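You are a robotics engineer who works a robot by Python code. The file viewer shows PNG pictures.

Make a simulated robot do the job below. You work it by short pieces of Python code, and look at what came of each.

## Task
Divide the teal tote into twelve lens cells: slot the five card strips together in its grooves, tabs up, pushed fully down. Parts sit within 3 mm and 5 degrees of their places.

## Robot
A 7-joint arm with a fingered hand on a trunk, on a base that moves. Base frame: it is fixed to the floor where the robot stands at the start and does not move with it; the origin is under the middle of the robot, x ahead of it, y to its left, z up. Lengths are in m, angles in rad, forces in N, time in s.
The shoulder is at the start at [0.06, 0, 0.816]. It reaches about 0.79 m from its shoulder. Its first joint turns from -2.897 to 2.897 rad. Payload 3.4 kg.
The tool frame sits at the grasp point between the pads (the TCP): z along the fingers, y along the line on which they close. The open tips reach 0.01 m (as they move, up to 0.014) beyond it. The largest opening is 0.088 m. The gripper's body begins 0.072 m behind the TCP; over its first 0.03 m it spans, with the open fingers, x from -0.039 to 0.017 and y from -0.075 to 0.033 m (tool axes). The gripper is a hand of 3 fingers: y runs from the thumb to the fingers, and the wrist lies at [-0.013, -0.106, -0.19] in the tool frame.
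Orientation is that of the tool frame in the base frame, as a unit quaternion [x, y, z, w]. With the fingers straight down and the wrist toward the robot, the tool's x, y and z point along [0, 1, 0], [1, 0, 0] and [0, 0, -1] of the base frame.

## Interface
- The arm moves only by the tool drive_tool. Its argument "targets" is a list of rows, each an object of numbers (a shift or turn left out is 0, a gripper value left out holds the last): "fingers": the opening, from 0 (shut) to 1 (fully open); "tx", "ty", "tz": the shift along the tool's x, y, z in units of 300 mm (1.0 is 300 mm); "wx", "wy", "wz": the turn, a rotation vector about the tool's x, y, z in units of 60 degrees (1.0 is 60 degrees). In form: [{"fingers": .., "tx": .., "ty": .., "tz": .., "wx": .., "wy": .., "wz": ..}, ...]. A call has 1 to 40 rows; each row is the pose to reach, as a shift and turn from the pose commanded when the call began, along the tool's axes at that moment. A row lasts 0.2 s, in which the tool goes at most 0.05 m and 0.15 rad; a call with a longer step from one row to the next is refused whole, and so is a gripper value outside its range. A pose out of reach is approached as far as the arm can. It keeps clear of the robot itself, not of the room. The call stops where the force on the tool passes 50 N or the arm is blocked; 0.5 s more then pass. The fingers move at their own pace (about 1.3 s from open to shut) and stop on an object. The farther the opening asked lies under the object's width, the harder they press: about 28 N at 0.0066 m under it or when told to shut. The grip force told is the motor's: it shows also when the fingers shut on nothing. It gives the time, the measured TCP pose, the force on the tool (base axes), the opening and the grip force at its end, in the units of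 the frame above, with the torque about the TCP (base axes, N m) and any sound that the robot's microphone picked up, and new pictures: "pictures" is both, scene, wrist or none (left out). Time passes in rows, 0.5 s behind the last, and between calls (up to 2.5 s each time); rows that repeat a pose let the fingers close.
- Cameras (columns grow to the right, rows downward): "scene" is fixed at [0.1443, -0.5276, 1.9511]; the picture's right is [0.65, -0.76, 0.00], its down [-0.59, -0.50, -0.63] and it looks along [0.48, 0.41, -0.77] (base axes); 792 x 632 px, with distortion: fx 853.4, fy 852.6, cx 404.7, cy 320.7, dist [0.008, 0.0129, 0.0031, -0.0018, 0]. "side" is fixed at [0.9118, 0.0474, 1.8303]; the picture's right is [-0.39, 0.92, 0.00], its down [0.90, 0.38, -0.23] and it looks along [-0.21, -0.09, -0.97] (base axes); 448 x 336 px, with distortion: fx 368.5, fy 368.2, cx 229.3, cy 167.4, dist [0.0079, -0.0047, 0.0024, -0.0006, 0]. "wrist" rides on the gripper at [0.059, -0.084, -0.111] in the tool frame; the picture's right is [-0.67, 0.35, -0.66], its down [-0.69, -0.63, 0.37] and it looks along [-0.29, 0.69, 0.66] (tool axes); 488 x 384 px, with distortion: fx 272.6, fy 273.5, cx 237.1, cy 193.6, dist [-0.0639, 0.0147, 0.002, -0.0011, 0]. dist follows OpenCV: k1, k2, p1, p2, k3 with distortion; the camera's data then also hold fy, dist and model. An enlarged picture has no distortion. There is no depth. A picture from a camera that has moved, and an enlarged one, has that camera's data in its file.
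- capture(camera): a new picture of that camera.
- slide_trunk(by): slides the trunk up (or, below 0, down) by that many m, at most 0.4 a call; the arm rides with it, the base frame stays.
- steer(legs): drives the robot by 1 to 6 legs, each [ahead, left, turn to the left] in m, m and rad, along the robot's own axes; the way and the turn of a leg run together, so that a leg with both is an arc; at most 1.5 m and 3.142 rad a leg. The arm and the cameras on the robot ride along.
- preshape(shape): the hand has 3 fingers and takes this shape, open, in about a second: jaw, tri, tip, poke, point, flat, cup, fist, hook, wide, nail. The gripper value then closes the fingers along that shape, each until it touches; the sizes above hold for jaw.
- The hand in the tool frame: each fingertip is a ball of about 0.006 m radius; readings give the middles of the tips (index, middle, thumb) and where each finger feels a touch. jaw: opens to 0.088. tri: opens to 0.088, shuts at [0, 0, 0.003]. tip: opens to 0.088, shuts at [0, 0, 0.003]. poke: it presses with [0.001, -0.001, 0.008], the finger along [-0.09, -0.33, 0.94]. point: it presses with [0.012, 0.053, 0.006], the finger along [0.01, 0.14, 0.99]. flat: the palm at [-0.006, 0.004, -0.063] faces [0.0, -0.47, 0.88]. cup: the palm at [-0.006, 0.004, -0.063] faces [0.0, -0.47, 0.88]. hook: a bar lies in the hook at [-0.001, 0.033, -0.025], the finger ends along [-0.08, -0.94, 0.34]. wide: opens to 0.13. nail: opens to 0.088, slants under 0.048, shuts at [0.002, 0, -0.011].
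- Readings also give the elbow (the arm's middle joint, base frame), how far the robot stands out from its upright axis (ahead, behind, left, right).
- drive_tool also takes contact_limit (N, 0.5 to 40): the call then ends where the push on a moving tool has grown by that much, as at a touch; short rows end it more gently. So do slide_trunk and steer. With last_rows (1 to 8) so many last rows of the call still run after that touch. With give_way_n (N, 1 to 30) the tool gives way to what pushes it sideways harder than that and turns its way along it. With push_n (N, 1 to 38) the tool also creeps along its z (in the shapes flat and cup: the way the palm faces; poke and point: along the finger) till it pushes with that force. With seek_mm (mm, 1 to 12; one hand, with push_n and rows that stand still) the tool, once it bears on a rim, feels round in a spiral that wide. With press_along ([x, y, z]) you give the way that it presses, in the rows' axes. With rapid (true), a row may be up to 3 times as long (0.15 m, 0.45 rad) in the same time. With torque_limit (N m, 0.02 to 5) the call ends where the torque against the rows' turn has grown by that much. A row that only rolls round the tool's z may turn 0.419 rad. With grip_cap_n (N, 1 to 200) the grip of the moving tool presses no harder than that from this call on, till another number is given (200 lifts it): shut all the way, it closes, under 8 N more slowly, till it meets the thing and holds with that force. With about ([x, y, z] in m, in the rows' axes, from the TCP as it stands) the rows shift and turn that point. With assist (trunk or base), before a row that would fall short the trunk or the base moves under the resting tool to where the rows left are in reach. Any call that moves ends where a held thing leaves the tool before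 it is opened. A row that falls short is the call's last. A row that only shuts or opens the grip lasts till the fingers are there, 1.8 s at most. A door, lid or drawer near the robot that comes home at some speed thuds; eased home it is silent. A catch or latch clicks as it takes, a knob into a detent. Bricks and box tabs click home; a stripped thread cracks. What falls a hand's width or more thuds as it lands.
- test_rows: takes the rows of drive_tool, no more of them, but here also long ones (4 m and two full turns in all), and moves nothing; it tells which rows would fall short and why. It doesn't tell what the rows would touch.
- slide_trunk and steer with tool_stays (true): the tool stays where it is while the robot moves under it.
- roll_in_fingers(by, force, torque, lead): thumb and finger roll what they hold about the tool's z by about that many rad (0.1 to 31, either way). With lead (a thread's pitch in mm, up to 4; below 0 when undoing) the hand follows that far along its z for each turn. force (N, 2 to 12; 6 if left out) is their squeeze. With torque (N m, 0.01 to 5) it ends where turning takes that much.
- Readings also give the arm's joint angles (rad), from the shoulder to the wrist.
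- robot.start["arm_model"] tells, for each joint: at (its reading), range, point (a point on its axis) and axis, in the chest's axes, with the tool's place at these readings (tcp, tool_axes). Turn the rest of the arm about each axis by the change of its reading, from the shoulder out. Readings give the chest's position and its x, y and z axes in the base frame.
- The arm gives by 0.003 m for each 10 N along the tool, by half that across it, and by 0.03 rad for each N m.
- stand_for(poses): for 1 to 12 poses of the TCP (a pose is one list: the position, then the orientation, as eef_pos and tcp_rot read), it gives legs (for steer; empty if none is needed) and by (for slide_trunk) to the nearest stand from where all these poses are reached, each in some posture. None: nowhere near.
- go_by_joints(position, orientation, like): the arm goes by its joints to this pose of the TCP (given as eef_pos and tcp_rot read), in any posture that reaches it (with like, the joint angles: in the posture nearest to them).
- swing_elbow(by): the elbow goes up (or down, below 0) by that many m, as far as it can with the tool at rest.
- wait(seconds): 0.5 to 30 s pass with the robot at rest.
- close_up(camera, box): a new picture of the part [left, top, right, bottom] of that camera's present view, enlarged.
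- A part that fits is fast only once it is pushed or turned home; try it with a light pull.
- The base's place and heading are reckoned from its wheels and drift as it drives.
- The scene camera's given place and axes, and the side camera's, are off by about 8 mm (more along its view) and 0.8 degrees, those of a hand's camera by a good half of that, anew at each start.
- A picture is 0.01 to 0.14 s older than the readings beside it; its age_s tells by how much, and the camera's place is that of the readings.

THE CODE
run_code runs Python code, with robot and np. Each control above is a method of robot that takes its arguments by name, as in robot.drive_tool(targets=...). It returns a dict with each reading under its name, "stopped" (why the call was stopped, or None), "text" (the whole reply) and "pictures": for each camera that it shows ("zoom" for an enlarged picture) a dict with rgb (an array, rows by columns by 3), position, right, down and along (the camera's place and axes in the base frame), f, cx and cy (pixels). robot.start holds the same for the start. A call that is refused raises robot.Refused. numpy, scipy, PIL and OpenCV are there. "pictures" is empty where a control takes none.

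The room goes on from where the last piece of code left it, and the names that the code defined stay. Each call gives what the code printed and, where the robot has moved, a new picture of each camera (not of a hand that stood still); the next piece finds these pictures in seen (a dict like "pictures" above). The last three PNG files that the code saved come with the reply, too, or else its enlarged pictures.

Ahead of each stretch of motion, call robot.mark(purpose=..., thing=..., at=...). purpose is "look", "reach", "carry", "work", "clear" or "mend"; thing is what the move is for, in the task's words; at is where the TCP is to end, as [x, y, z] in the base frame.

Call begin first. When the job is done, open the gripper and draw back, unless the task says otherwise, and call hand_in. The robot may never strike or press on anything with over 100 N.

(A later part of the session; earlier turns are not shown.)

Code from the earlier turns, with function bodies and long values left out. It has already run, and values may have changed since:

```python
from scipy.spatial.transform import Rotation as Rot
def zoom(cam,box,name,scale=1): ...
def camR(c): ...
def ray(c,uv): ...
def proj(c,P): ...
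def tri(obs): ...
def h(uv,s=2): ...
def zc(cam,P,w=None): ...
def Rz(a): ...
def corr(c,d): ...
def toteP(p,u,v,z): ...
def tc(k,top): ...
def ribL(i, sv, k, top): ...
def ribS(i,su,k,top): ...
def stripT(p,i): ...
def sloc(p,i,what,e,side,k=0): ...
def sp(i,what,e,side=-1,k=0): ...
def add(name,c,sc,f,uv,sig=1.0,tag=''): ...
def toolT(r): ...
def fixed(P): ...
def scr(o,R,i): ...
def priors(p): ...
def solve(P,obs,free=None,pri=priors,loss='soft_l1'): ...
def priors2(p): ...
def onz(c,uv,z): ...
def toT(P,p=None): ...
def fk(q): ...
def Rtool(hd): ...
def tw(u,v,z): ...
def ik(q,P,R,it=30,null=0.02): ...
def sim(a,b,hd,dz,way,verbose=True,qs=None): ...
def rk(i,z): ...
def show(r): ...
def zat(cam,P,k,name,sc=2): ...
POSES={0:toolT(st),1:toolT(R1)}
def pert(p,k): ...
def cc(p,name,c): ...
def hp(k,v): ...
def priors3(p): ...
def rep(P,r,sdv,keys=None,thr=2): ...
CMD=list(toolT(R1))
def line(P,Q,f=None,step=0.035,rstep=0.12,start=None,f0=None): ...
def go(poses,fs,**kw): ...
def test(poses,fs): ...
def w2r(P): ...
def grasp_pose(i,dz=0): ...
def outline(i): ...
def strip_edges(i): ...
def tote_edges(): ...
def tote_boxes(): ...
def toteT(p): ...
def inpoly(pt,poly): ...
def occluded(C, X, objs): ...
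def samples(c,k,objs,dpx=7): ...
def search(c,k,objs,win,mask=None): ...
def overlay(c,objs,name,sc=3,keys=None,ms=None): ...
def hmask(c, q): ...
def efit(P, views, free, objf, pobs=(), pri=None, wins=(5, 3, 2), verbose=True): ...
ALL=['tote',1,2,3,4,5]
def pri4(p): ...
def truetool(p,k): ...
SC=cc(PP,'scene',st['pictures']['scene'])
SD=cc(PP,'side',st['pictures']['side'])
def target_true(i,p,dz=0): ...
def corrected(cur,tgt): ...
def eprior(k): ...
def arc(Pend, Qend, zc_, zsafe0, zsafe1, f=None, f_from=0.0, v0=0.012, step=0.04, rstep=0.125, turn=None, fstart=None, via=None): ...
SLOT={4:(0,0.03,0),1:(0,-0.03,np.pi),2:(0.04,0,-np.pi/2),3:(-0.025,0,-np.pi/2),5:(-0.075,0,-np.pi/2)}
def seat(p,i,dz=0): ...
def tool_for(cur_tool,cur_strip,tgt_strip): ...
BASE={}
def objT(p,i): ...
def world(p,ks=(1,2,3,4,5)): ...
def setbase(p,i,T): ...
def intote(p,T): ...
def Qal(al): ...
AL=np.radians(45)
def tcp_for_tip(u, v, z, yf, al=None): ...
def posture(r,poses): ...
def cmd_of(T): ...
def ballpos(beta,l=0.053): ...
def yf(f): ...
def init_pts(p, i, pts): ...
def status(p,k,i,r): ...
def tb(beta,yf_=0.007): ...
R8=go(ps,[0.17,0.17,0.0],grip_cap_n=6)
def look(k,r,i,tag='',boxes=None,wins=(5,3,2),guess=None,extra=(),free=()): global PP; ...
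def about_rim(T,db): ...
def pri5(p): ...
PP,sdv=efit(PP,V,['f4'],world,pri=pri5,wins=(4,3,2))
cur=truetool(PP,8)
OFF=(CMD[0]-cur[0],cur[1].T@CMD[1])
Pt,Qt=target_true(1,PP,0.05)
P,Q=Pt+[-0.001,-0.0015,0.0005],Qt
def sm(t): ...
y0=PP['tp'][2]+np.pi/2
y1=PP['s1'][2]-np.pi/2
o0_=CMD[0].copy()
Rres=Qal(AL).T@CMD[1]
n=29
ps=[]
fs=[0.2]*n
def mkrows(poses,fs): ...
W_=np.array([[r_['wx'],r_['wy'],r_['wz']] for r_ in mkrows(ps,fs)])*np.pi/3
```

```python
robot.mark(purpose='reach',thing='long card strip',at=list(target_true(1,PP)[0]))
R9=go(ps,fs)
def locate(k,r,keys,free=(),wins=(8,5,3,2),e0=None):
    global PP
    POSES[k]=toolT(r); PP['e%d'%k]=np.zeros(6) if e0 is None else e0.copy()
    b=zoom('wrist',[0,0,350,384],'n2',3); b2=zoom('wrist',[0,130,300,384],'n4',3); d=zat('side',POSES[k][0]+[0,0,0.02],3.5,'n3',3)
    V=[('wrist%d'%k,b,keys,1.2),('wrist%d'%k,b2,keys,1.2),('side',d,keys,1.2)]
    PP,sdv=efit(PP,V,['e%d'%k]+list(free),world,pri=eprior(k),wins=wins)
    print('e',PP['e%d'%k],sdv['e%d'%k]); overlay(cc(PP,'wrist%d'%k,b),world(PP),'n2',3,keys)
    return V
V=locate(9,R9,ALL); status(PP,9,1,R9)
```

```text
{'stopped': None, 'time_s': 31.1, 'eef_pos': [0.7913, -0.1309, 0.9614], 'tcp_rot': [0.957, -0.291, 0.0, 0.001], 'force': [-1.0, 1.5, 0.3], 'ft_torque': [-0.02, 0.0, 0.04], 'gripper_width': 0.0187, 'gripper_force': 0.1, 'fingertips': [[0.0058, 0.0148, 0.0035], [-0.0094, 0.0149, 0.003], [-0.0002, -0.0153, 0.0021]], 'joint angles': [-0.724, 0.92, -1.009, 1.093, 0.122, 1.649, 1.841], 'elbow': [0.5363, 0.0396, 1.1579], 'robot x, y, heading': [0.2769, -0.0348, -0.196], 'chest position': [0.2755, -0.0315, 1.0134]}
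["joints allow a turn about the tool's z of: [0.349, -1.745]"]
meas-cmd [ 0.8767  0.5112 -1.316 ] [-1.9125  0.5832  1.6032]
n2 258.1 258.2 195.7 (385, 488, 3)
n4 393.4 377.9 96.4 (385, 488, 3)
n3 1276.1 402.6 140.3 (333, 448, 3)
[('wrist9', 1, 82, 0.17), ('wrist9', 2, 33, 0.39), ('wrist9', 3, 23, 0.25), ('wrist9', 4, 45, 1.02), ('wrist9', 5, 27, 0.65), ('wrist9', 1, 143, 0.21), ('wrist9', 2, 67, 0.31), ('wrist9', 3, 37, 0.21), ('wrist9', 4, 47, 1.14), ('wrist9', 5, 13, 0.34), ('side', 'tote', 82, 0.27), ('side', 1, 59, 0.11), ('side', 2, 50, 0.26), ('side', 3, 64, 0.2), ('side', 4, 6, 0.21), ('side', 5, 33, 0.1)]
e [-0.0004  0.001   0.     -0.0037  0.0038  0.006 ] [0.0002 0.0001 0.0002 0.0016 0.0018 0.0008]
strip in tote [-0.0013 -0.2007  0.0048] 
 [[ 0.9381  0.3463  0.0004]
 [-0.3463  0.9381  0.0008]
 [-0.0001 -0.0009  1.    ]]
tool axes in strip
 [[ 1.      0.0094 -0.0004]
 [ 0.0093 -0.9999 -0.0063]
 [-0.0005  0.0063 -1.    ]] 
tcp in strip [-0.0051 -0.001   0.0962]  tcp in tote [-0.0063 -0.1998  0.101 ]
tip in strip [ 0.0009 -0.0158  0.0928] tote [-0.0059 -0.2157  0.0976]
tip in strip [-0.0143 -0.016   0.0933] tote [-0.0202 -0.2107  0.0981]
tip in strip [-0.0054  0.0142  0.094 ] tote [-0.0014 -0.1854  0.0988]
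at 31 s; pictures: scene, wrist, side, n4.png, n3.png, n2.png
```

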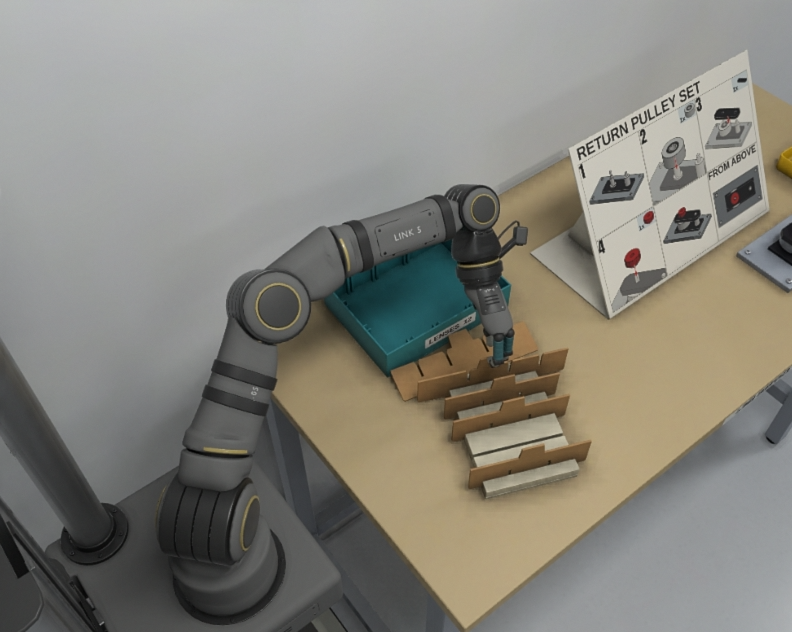

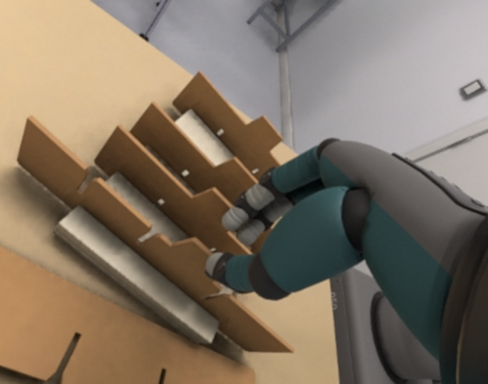

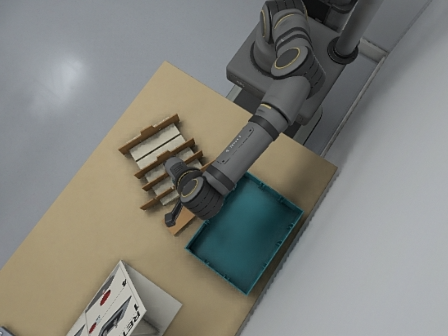

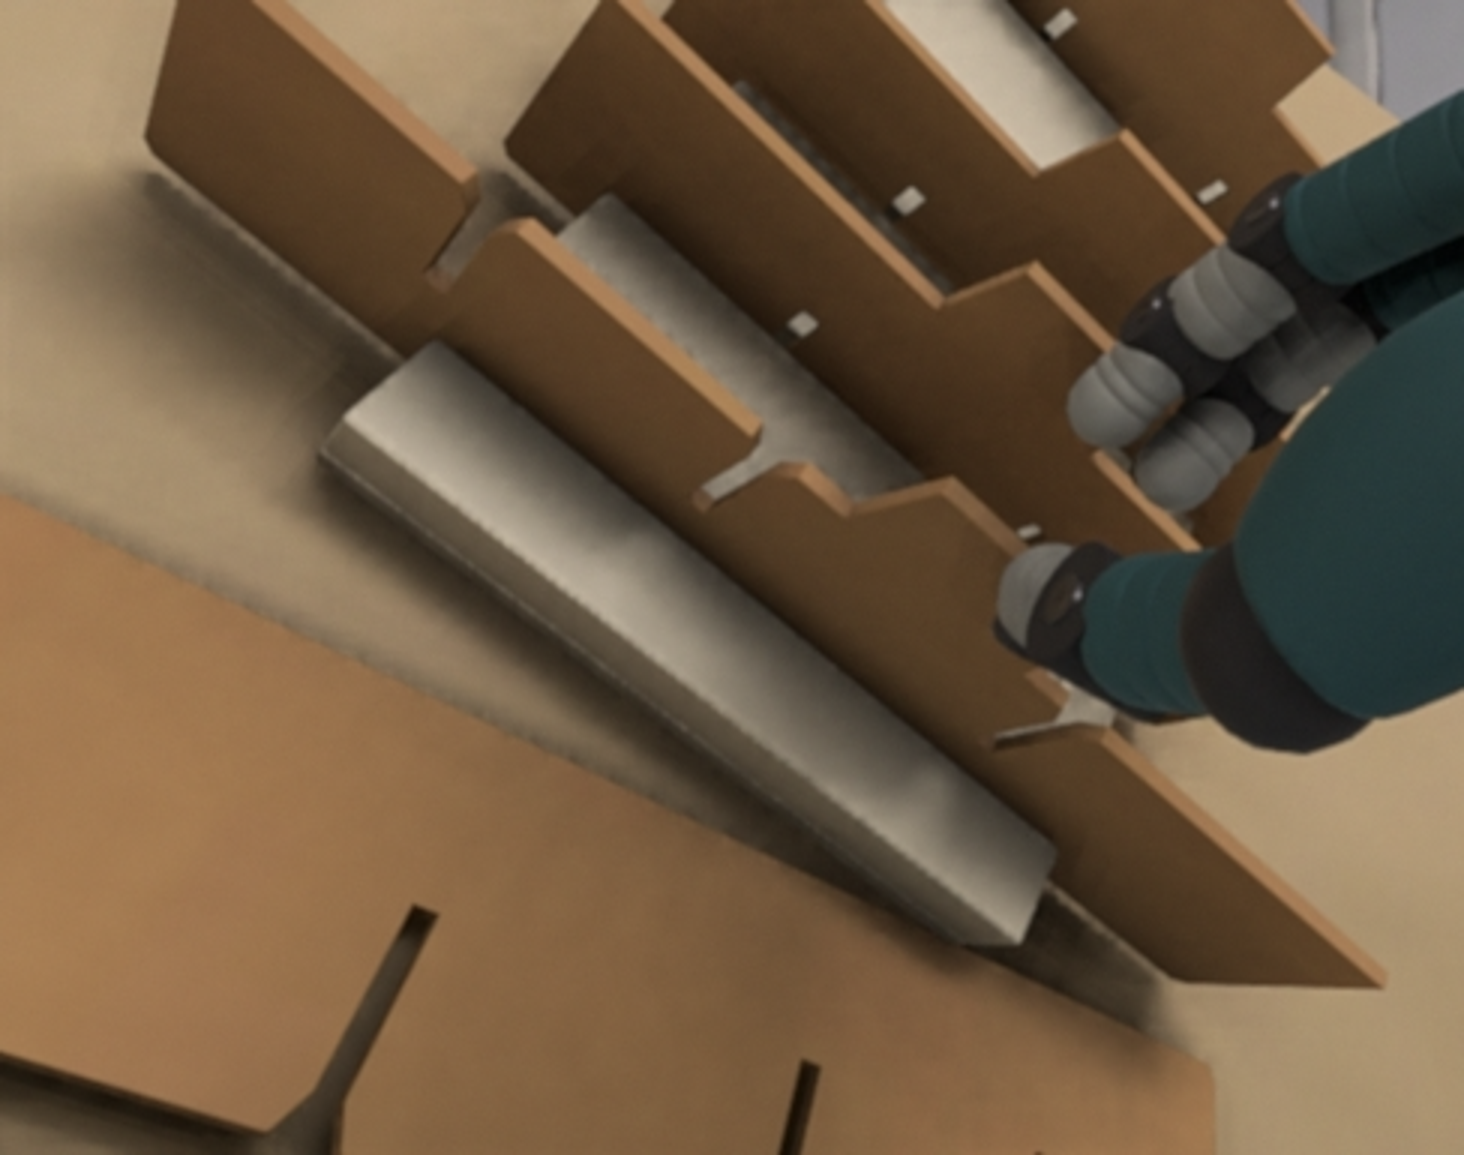

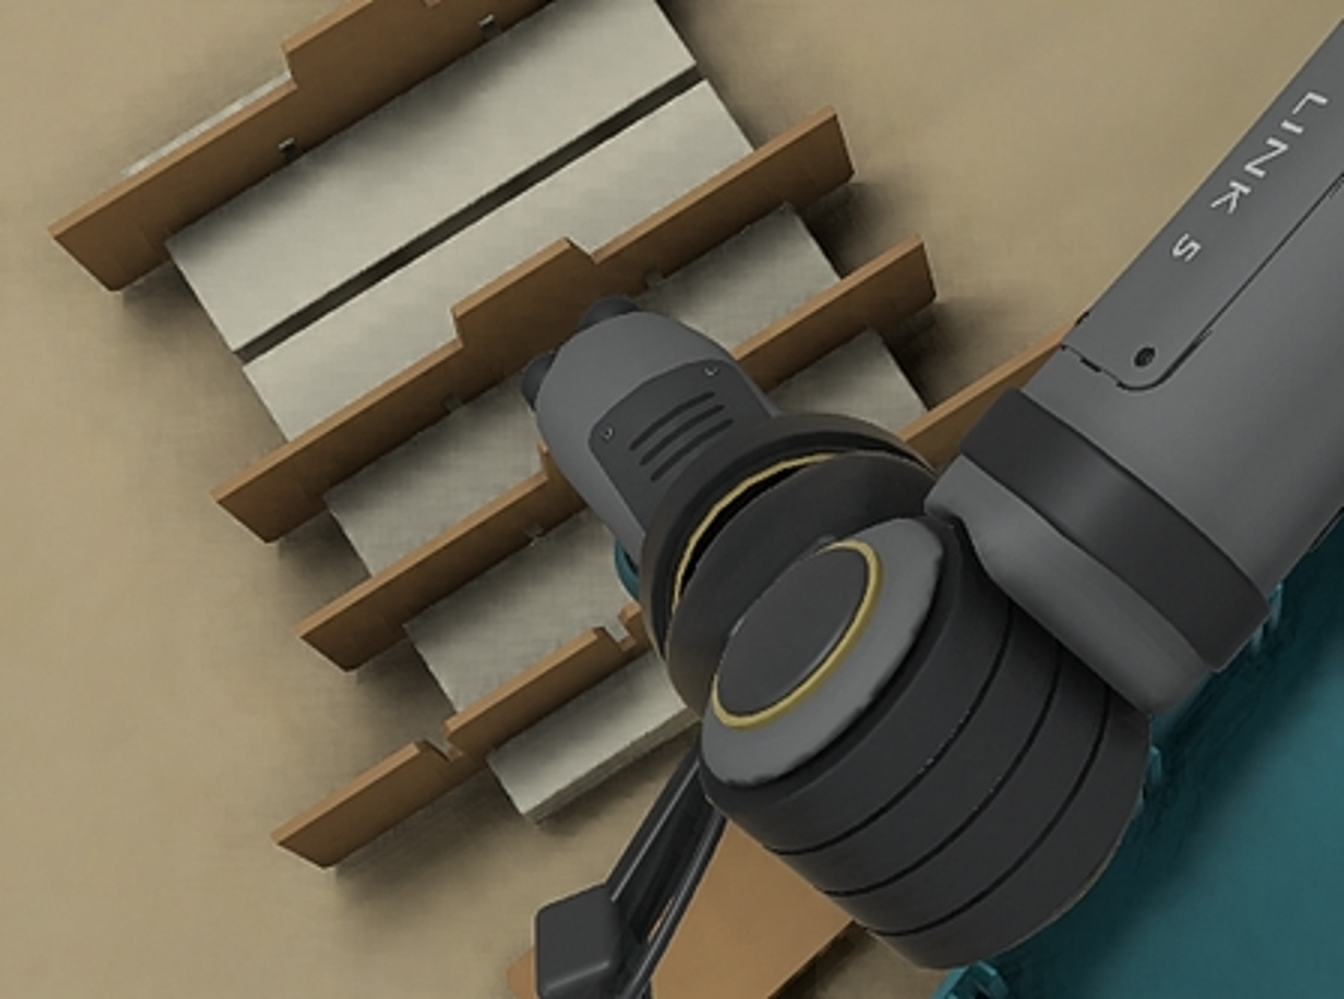

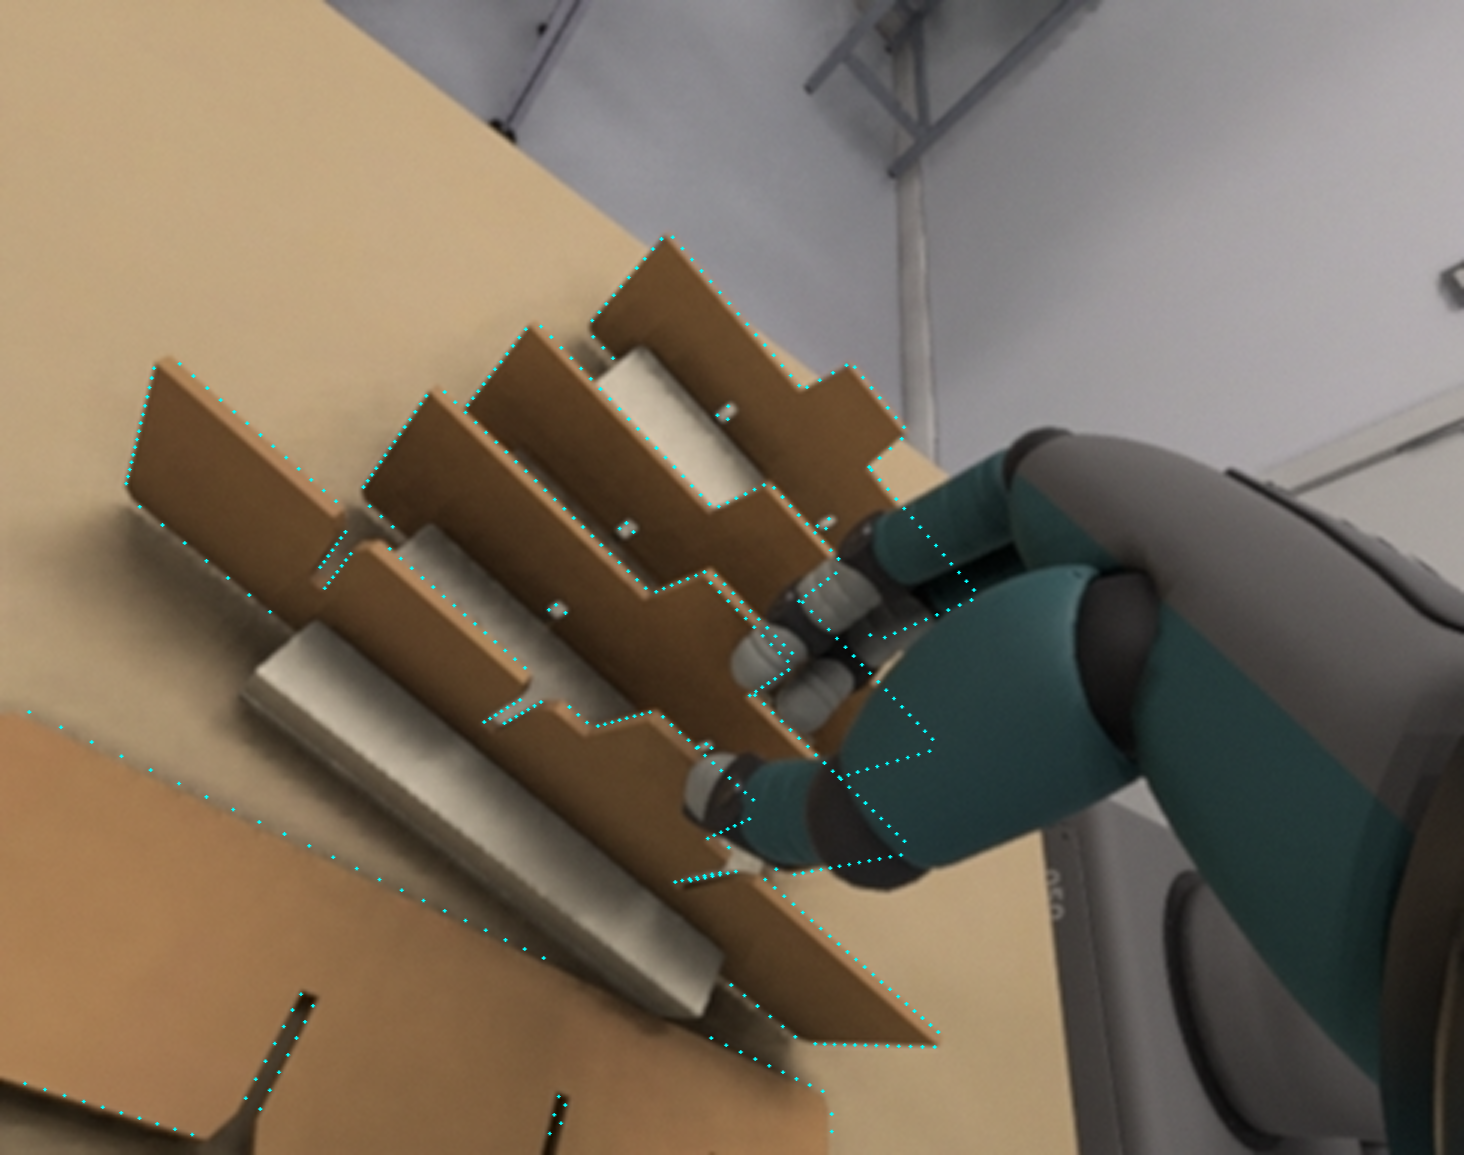

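```python
P,Q=corrected(truetool(PP,9),target_true(1,PP))
ps,fs=line(P,Q,0.16,step=0.011); fs=[0.16]*len(ps)
R10=go(ps+[ps[-1]],fs+[0.0],grip_cap_n=6)
def held(k,r,i,guess=None,keys=None,wins=(8,5,3,2),free=(),e0=None,show_=True):
    global PP
    POSES[k]=toolT(r); PP['e%d'%k]=np.zeros(6) if e0 is None else e0.copy()
    setbase(PP,i,guess or objT(PP,i)); c=BASE[i][0]+BASE[i][1]@[0,0,0.03]
    a=zoom('scene',zc('scene',proj(SC,c)[0],4.2),'n1',2); b=zoom('wrist',[0,0,350,384],'n2',3); d=zoom('side',zc('side',proj(SD,c)[0],2.8),'n3',3)
    ks=keys or ALL
    V=[('scene',a,ks,1.5),('side',d,ks,1.2),('wrist%d'%k,b,ks,1.2)]
    PP,sdv=efit(PP,V,['e%d'%k,'f%d'%i]+list(free),world,pri=lambda p:np.r_[eprior(k)(p),p['f%d'%i]/[.02,.02,.02,.3,.3,.3]],wins=wins)
    print('e',PP['e%d'%k],'sd',sdv['f%d'%i]); status(PP,k,i,r)
    overlay(cc(PP,'scene',a),world(PP),'n1',2,['tote',i]); overlay(cc(PP,'wrist%d'%k,b),world(PP),'n2',3,['tote',i]); overlay(cc(PP,'side',d),world(PP),'n3',3,['tote',i])
    return V
V=held(10,R10,1,keys=['tote',1,2,3,5],e0=PP['e9'],wins=(5,3,2))
T10=zoom('wrist',[190,180,300,300],'t10',2)
```

```text
{'stopped': None, 'time_s': 33.9, 'eef_pos': [0.7926, -0.1311, 0.9133], 'tcp_rot': [0.955, -0.297, -0.001, -0.005], 'force': [-0.4, 0.4, 1.6], 'ft_torque': [-0.02, 0.03, 0.0], 'gripper_width': 0.0, 'gripper_force': 5.6, 'fingertips': [[0.0063, 0.0051, 0.0041], [-0.0089, 0.0056, 0.0032], [0.0001, -0.0055, 0.002]], 'joint angles': [-0.724, 0.974, -0.97, 1.162, 0.159, 1.552, 1.887], 'elbow': [0.5442, 0.0453, 1.1458], 'robot x, y, heading': [0.2769, -0.0348, -0.196], 'chest position': [0.2754, -0.0315, 1.0134]}
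['touch: [[0.0055, 0.0018, 0.0032], [-0.0094, 0.0022, 0.003], [-0.0001, -0.0008, 0.0014]]', "joints allow a turn about the tool's z of: [0.524, -1.745]"]
meas-cmd [ 1.0293  0.4825 -0.224 ] [ 4.5317  3.4108 -1.67  ]
n1 3580.6 25.9 93.8 (632, 792, 3)
n2 258.1 258.2 195.7 (385, 488, 3)
n3 1021.5 356.8 123.2 (333, 448, 3)
[('scene', 'tote', 133, 0.15), ('scene', 1, 250, 0.13), ('scene', 2, 111, 1.96), ('scene', 3, 223, 0.25), ('scene', 5, 51, 0.5), ('side', 'tote', 124, 0.35), ('side', 1, 59, 0.34), ('side', 2, 42, 1.27), ('side', 3, 49, 0.3), ('side', 5, 30, 0.22), ('wrist10', 1, 106, 0.14), ('wrist10', 2, 33, 0.5), ('wrist10', 3, 14, 0.32), ('wrist10', 5, 27, 1.01)]
e [-0.0004  0.0011  0.0001 -0.0041  0.0046  0.0022] sd [0.0001 0.0002 0.0002 0.0039 0.0017 0.001 ]
strip in tote [-0.0015 -0.1998  0.0046] 
 [[ 0.9382  0.346  -0.0073]
 [-0.3461  0.9379 -0.0218]
 [-0.0007  0.023   0.9997]]
tool axes in strip
 [[ 1.     -0.0073 -0.0056]
 [-0.0074 -0.9998 -0.02  ]
 [-0.0055  0.02   -0.9998]] 
tcp in strip [-0.0035  0.0001  0.0484]  tcp in tote [-0.0051 -0.1996  0.0529]
tip in strip [ 0.0028 -0.0051  0.0444] tote [-0.001  -0.2065  0.0488]
tip in strip [-0.0124 -0.0055  0.0454] tote [-0.0154 -0.2016  0.0498]
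tip in strip [-0.0033  0.0055  0.0463] tote [-0.0031 -0.1944  0.051 ]
t10 869.2 218.1 43.4 (385, 488, 3)
at 34 s; pictures: scene, wrist, side, n2.png, n3.png, t10.png
```

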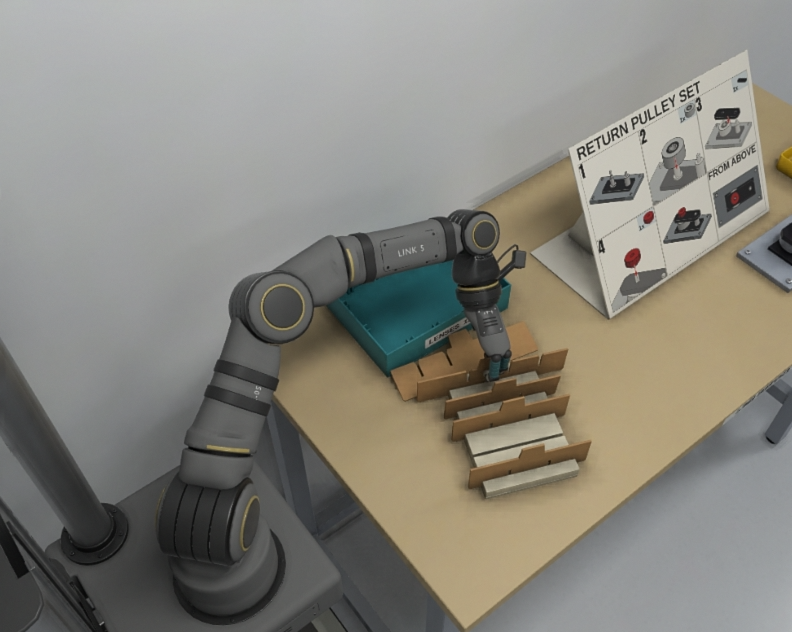

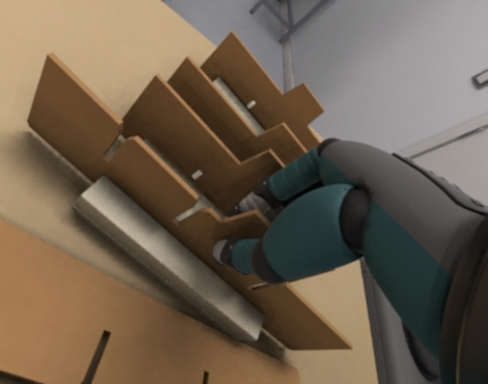

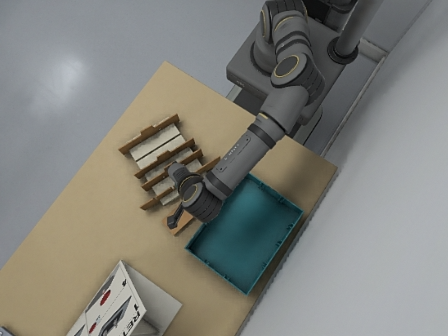

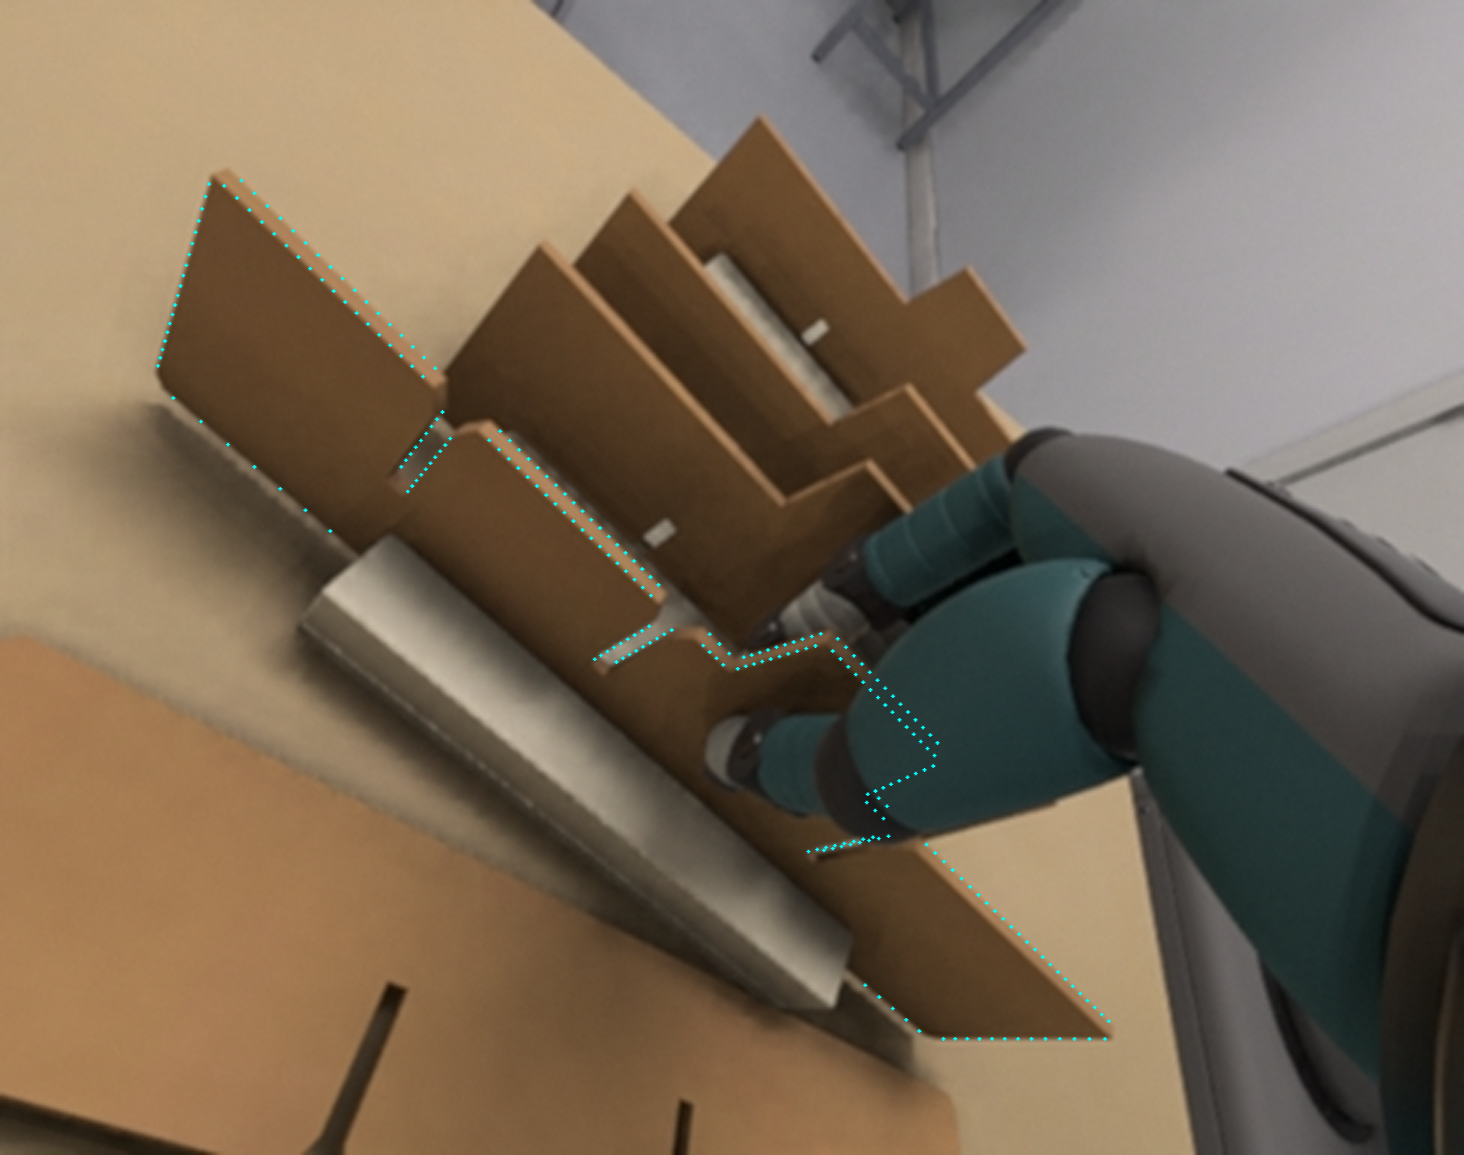

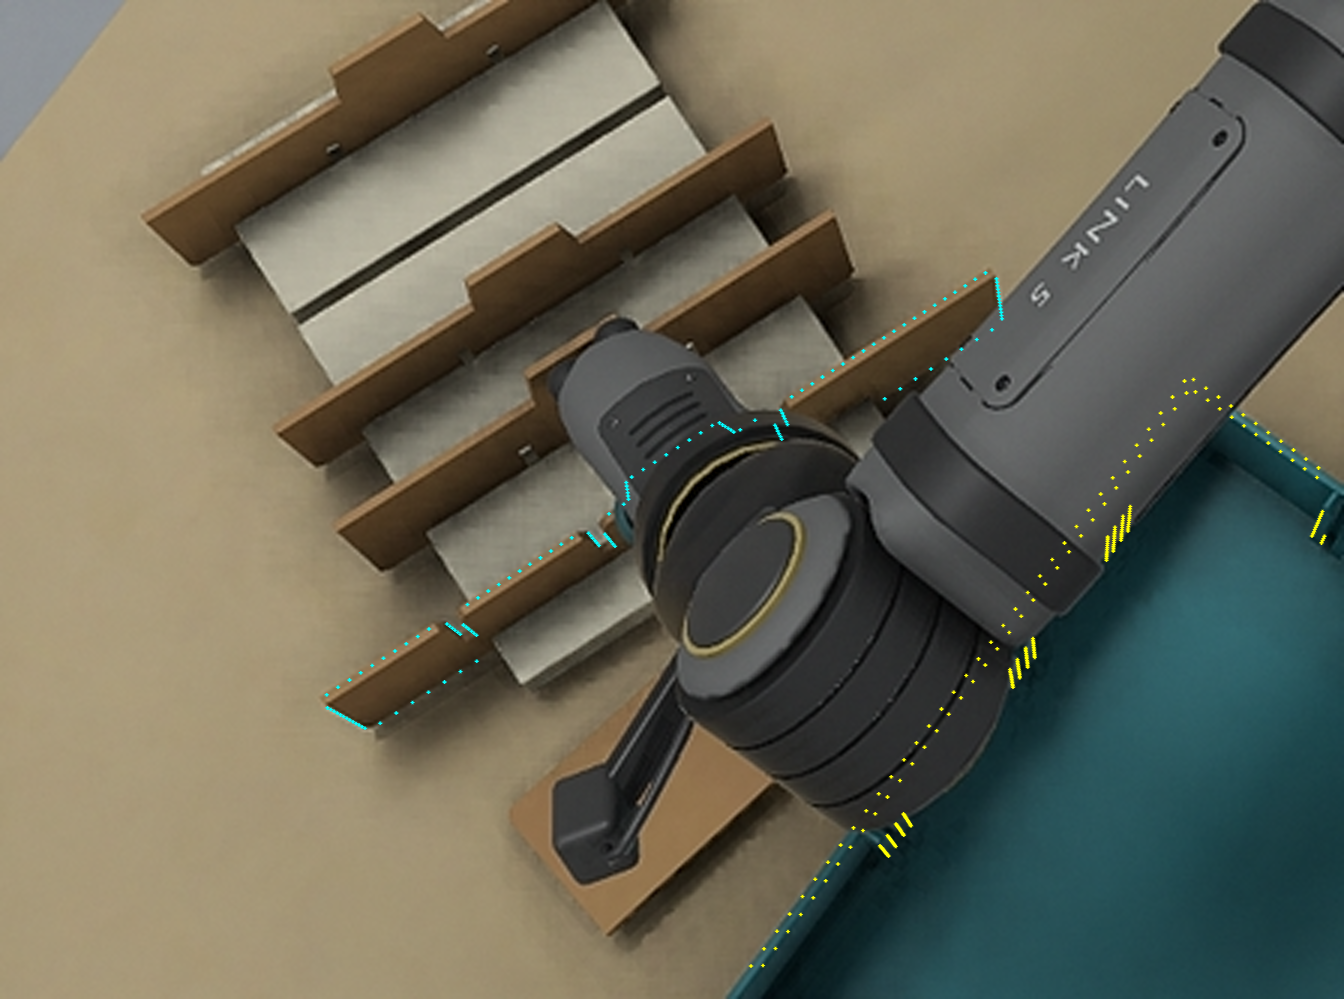

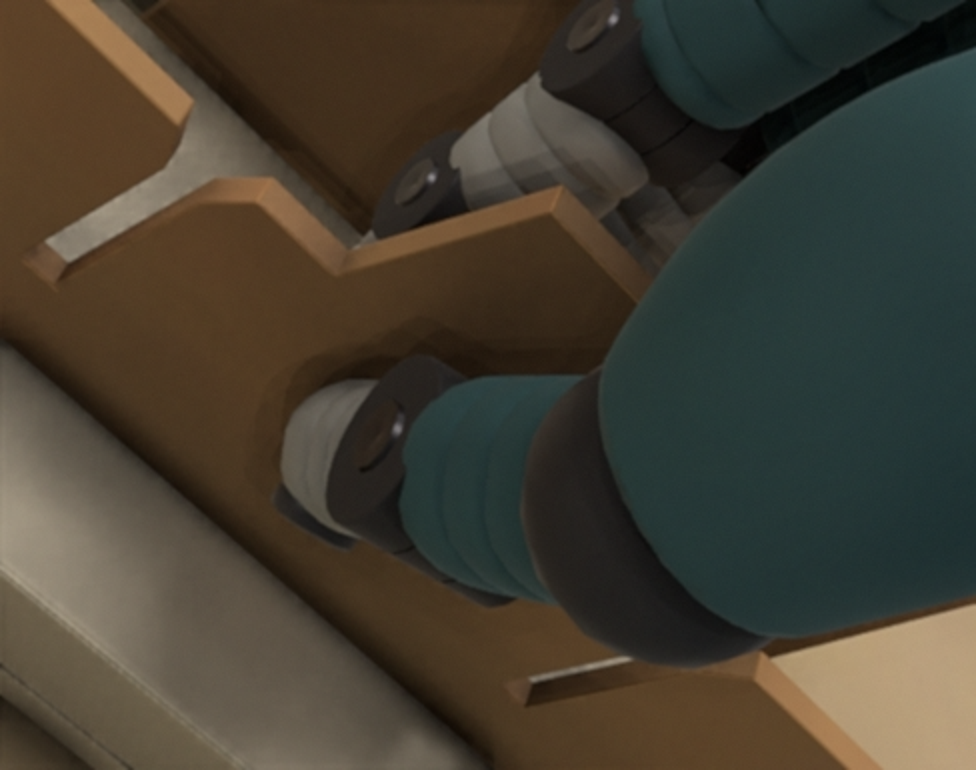

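```python
for i in (2,3,5): setbase(PP,i,objT(PP,i))
PP,sdv=efit(PP,V,['e10','f1','f2','f3','f5'],world,pri=eprior(10),wins=(8,5,3,2))
for i in (2,3,5): print(i,PP['f%d'%i])
status(PP,10,1,R10)
U1=zoom('scene',zc('scene',(497,372),8),'u1',2)
```

```text
[('scene', 'tote', 133, 0.15), ('scene', 1, 251, 0.14), ('scene', 2, 148, 0.56), ('scene', 3, 222, 0.11), ('scene', 5, 51, 0.16), ('side', 'tote', 124, 0.35), ('side', 1, 59, 0.1), ('side', 2, 44, 0.31), ('side', 3, 49, 0.42), ('side', 5, 30, 0.18), ('wrist10', 1, 106, 0.18), ('wrist10', 2, 32, 0.03), ('wrist10', 3, 25, 0.33), ('wrist10', 5, 28, 0.13)]
2 [ 0.0005  0.0005  0.0007  0.0375  0.0004 -0.0001]
3 [-0.0002 -0.0002 -0.0003 -0.0064  0.0028  0.0018]
5 [-0.0001 -0.0001  0.0003 -0.0028  0.0012  0.0004]
strip in tote [-0.0017 -0.1999  0.0054] 
 [[ 0.9381  0.3462 -0.0104]
 [-0.3463  0.9377 -0.0273]
 [ 0.0003  0.0292  0.9996]]
tool axes in strip
 [[ 1.     -0.0069 -0.0051]
 [-0.007  -0.9996 -0.0268]
 [-0.0049  0.0268 -0.9996]] 
tcp in strip [-0.0035  0.0003  0.0487]  tcp in tote [-0.0053 -0.1997  0.0541]
tip in strip [ 0.0028 -0.005   0.0447] tote [-0.0013 -0.2067  0.0499]
tip in strip [-0.0124 -0.0053  0.0457] tote [-0.0157 -0.2018  0.0509]
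tip in strip [-0.0033  0.0057  0.0466] tote [-0.0033 -0.1946  0.0521]
u1 6825.0 -342.6 -94.0 (632, 792, 3)
at 34 s; pictures: u1.png
```

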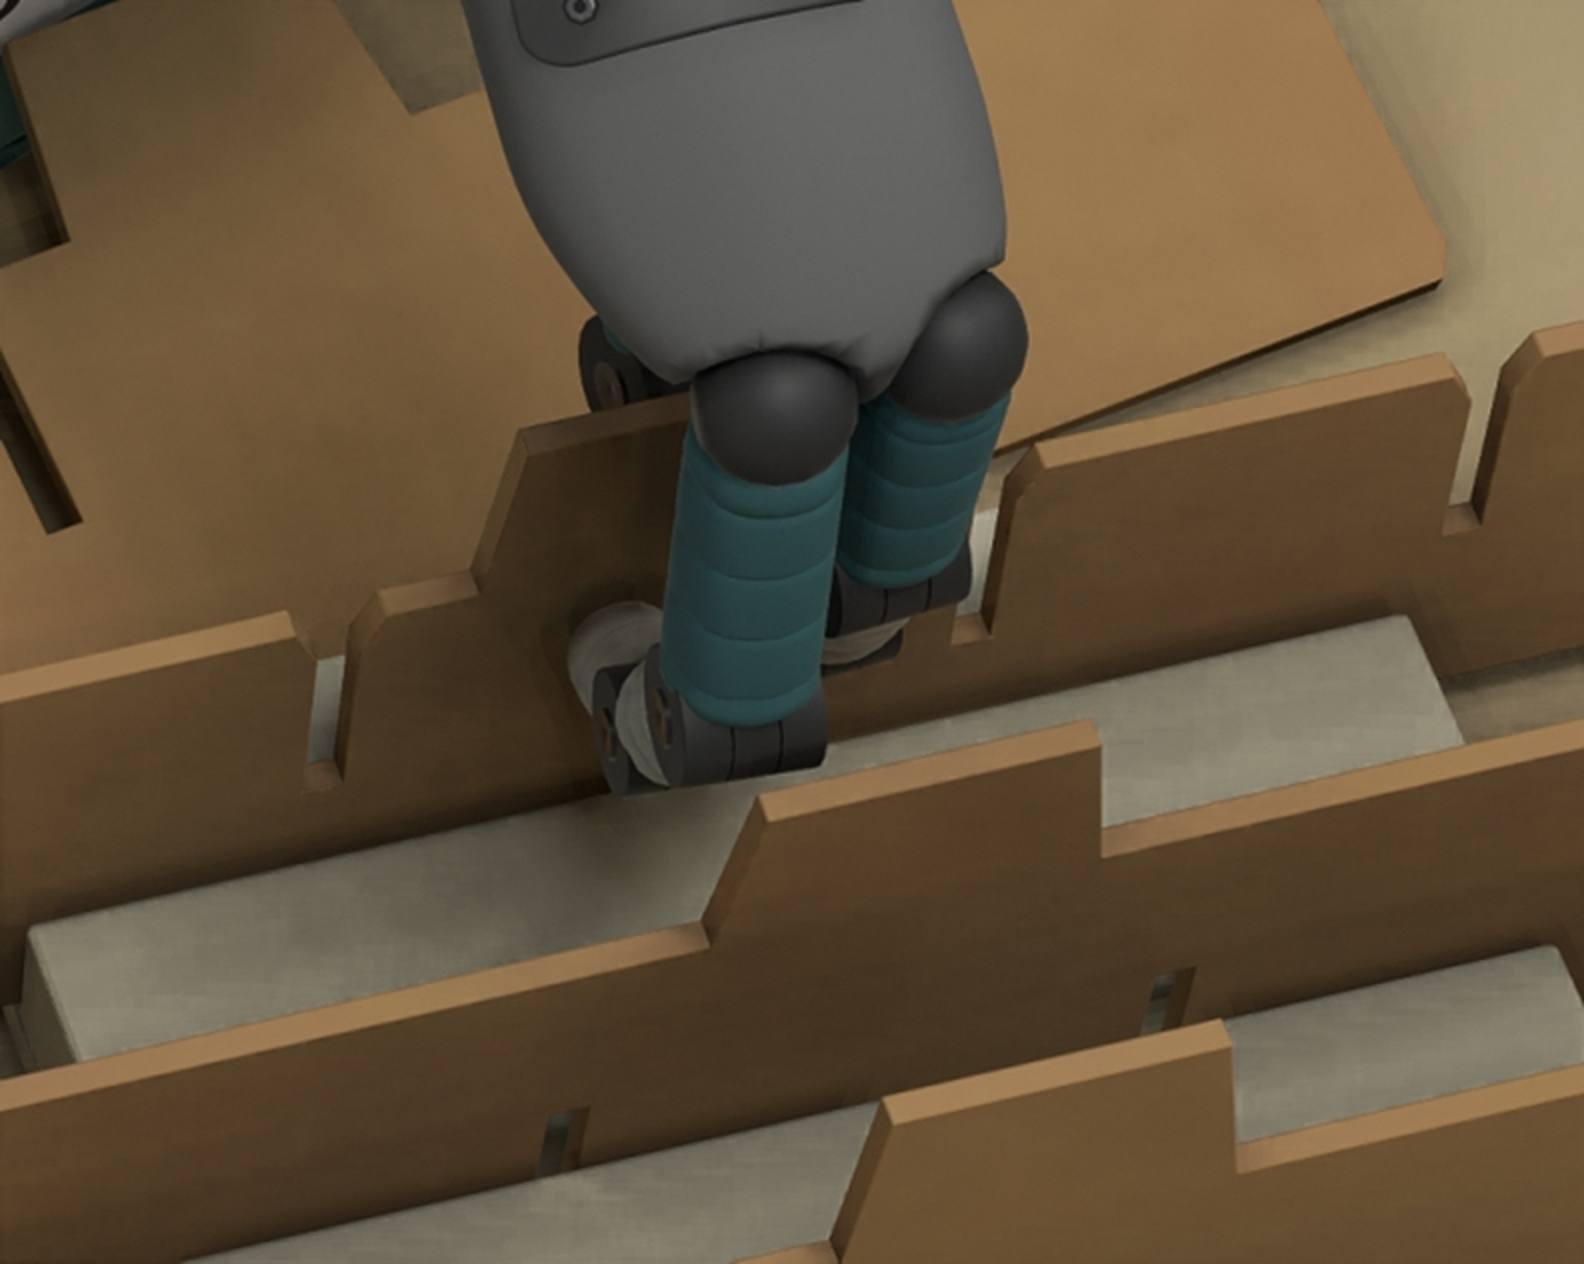

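```python
for i in (1,2,3,5): setbase(PP,i,objT(PP,i))
def inhand(p,k,i):
    o,R=truetool(p,k); so,sR=objT(p,i); return R.T@(so-o),R.T@sR
def from_hand(T,IH): return T[0]+T[1]@IH[0],T[1]@IH[1]
IH=inhand(PP,10,1)
robot.mark(purpose='carry',thing='long card strip',at=list(CMD[0]+[0,0,0.024]))
ps,fs=line(CMD[0]+[0,0,0.024],CMD[1],0.0,step=0.007)
R11=go(ps,fs)
def guess_tool(r,k_prev):
    Re,t=pert(PP,k_prev); o,R=toolT(r); return Re@o+t,Re@R
V=held(11,R11,1,guess=from_hand(guess_tool(R11,10),IH),keys=['tote',1,2,3,5],e0=PP['e10'],wins=(10,6,4,2))
```

```text
{'stopped': None, 'time_s': 35.4, 'eef_pos': [0.794, -0.1315, 0.9355], 'tcp_rot': [0.955, -0.297, -0.001, -0.006], 'force': [-0.4, 0.1, 0.4], 'ft_torque': [-0.02, 0.0, 0.02], 'gripper_width': 0.0, 'gripper_force': 6.4, 'fingertips': [[0.0063, 0.0051, 0.0041], [-0.0089, 0.0056, 0.0032], [-0.0007, -0.0059, 0.0038]], 'joint angles': [-0.712, 0.949, -0.981, 1.115, 0.145, 1.606, 1.868], 'elbow': [0.5419, 0.0422, 1.1507], 'robot x, y, heading': [0.2769, -0.0348, -0.196], 'chest position': [0.2755, -0.0315, 1.0134]}
['touch: [[0.0061, 0.0009, 0.0045], [-0.0095, 0.0011, 0.0037], [0.0004, -0.0013, 0.0026]]', "joints allow a turn about the tool's z of: [0.524, -1.745]"]
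meas-cmd [ 2.4293  0.0825 -2.024 ] [ 6.4417  2.8185 -1.6674]
n1 3582.2 19.1 131.3 (632, 792, 3)
n2 258.1 258.2 195.7 (385, 488, 3)
n3 1021.5 360.3 127.0 (333, 448, 3)
[('scene', 'tote', 160, 0.16), ('scene', 1, 295, 0.14), ('scene', 2, 141, 0.7), ('scene', 3, 216, 0.09), ('side', 'tote', 132, 0.26), ('side', 1, 66, 0.15), ('side', 2, 41, 0.39), ('side', 3, 49, 0.34), ('side', 5, 33, 0.17), ('wrist11', 1, 126, 0.2), ('wrist11', 2, 25, 0.03), ('wrist11', 3, 24, 0.53), ('wrist11', 5, 29, 0.21)]
e [-0.0001  0.0015  0.0007 -0.0071  0.003   0.0008] sd [0.0001 0.0001 0.0002 0.002  0.0016 0.0009]
strip in tote [-0.0005 -0.1986  0.0278] 
 [[ 0.9368  0.3498 -0.0077]
 [-0.3497  0.9357 -0.0469]
 [-0.0092  0.0467  0.9989]]
tool axes in strip
 [[ 1.     -0.0048  0.0053]
 [-0.0046 -0.999  -0.0434]
 [ 0.0055  0.0433 -0.999 ]] 
tcp in strip [-0.003   0.0006  0.048 ]  tcp in tote [-0.0034 -0.1992  0.0758]
tip in strip [ 0.0033 -0.0047  0.0441] tote [ 0.0006 -0.2062  0.0716]
tip in strip [-0.0119 -0.0051  0.045 ] tote [-0.0138 -0.2012  0.0726]
tip in strip [-0.0037  0.0064  0.0439] tote [-0.002  -0.1934  0.072 ]
at 35 s; pictures: scene, wrist, side, n1.png, n2.png, n3.png
```

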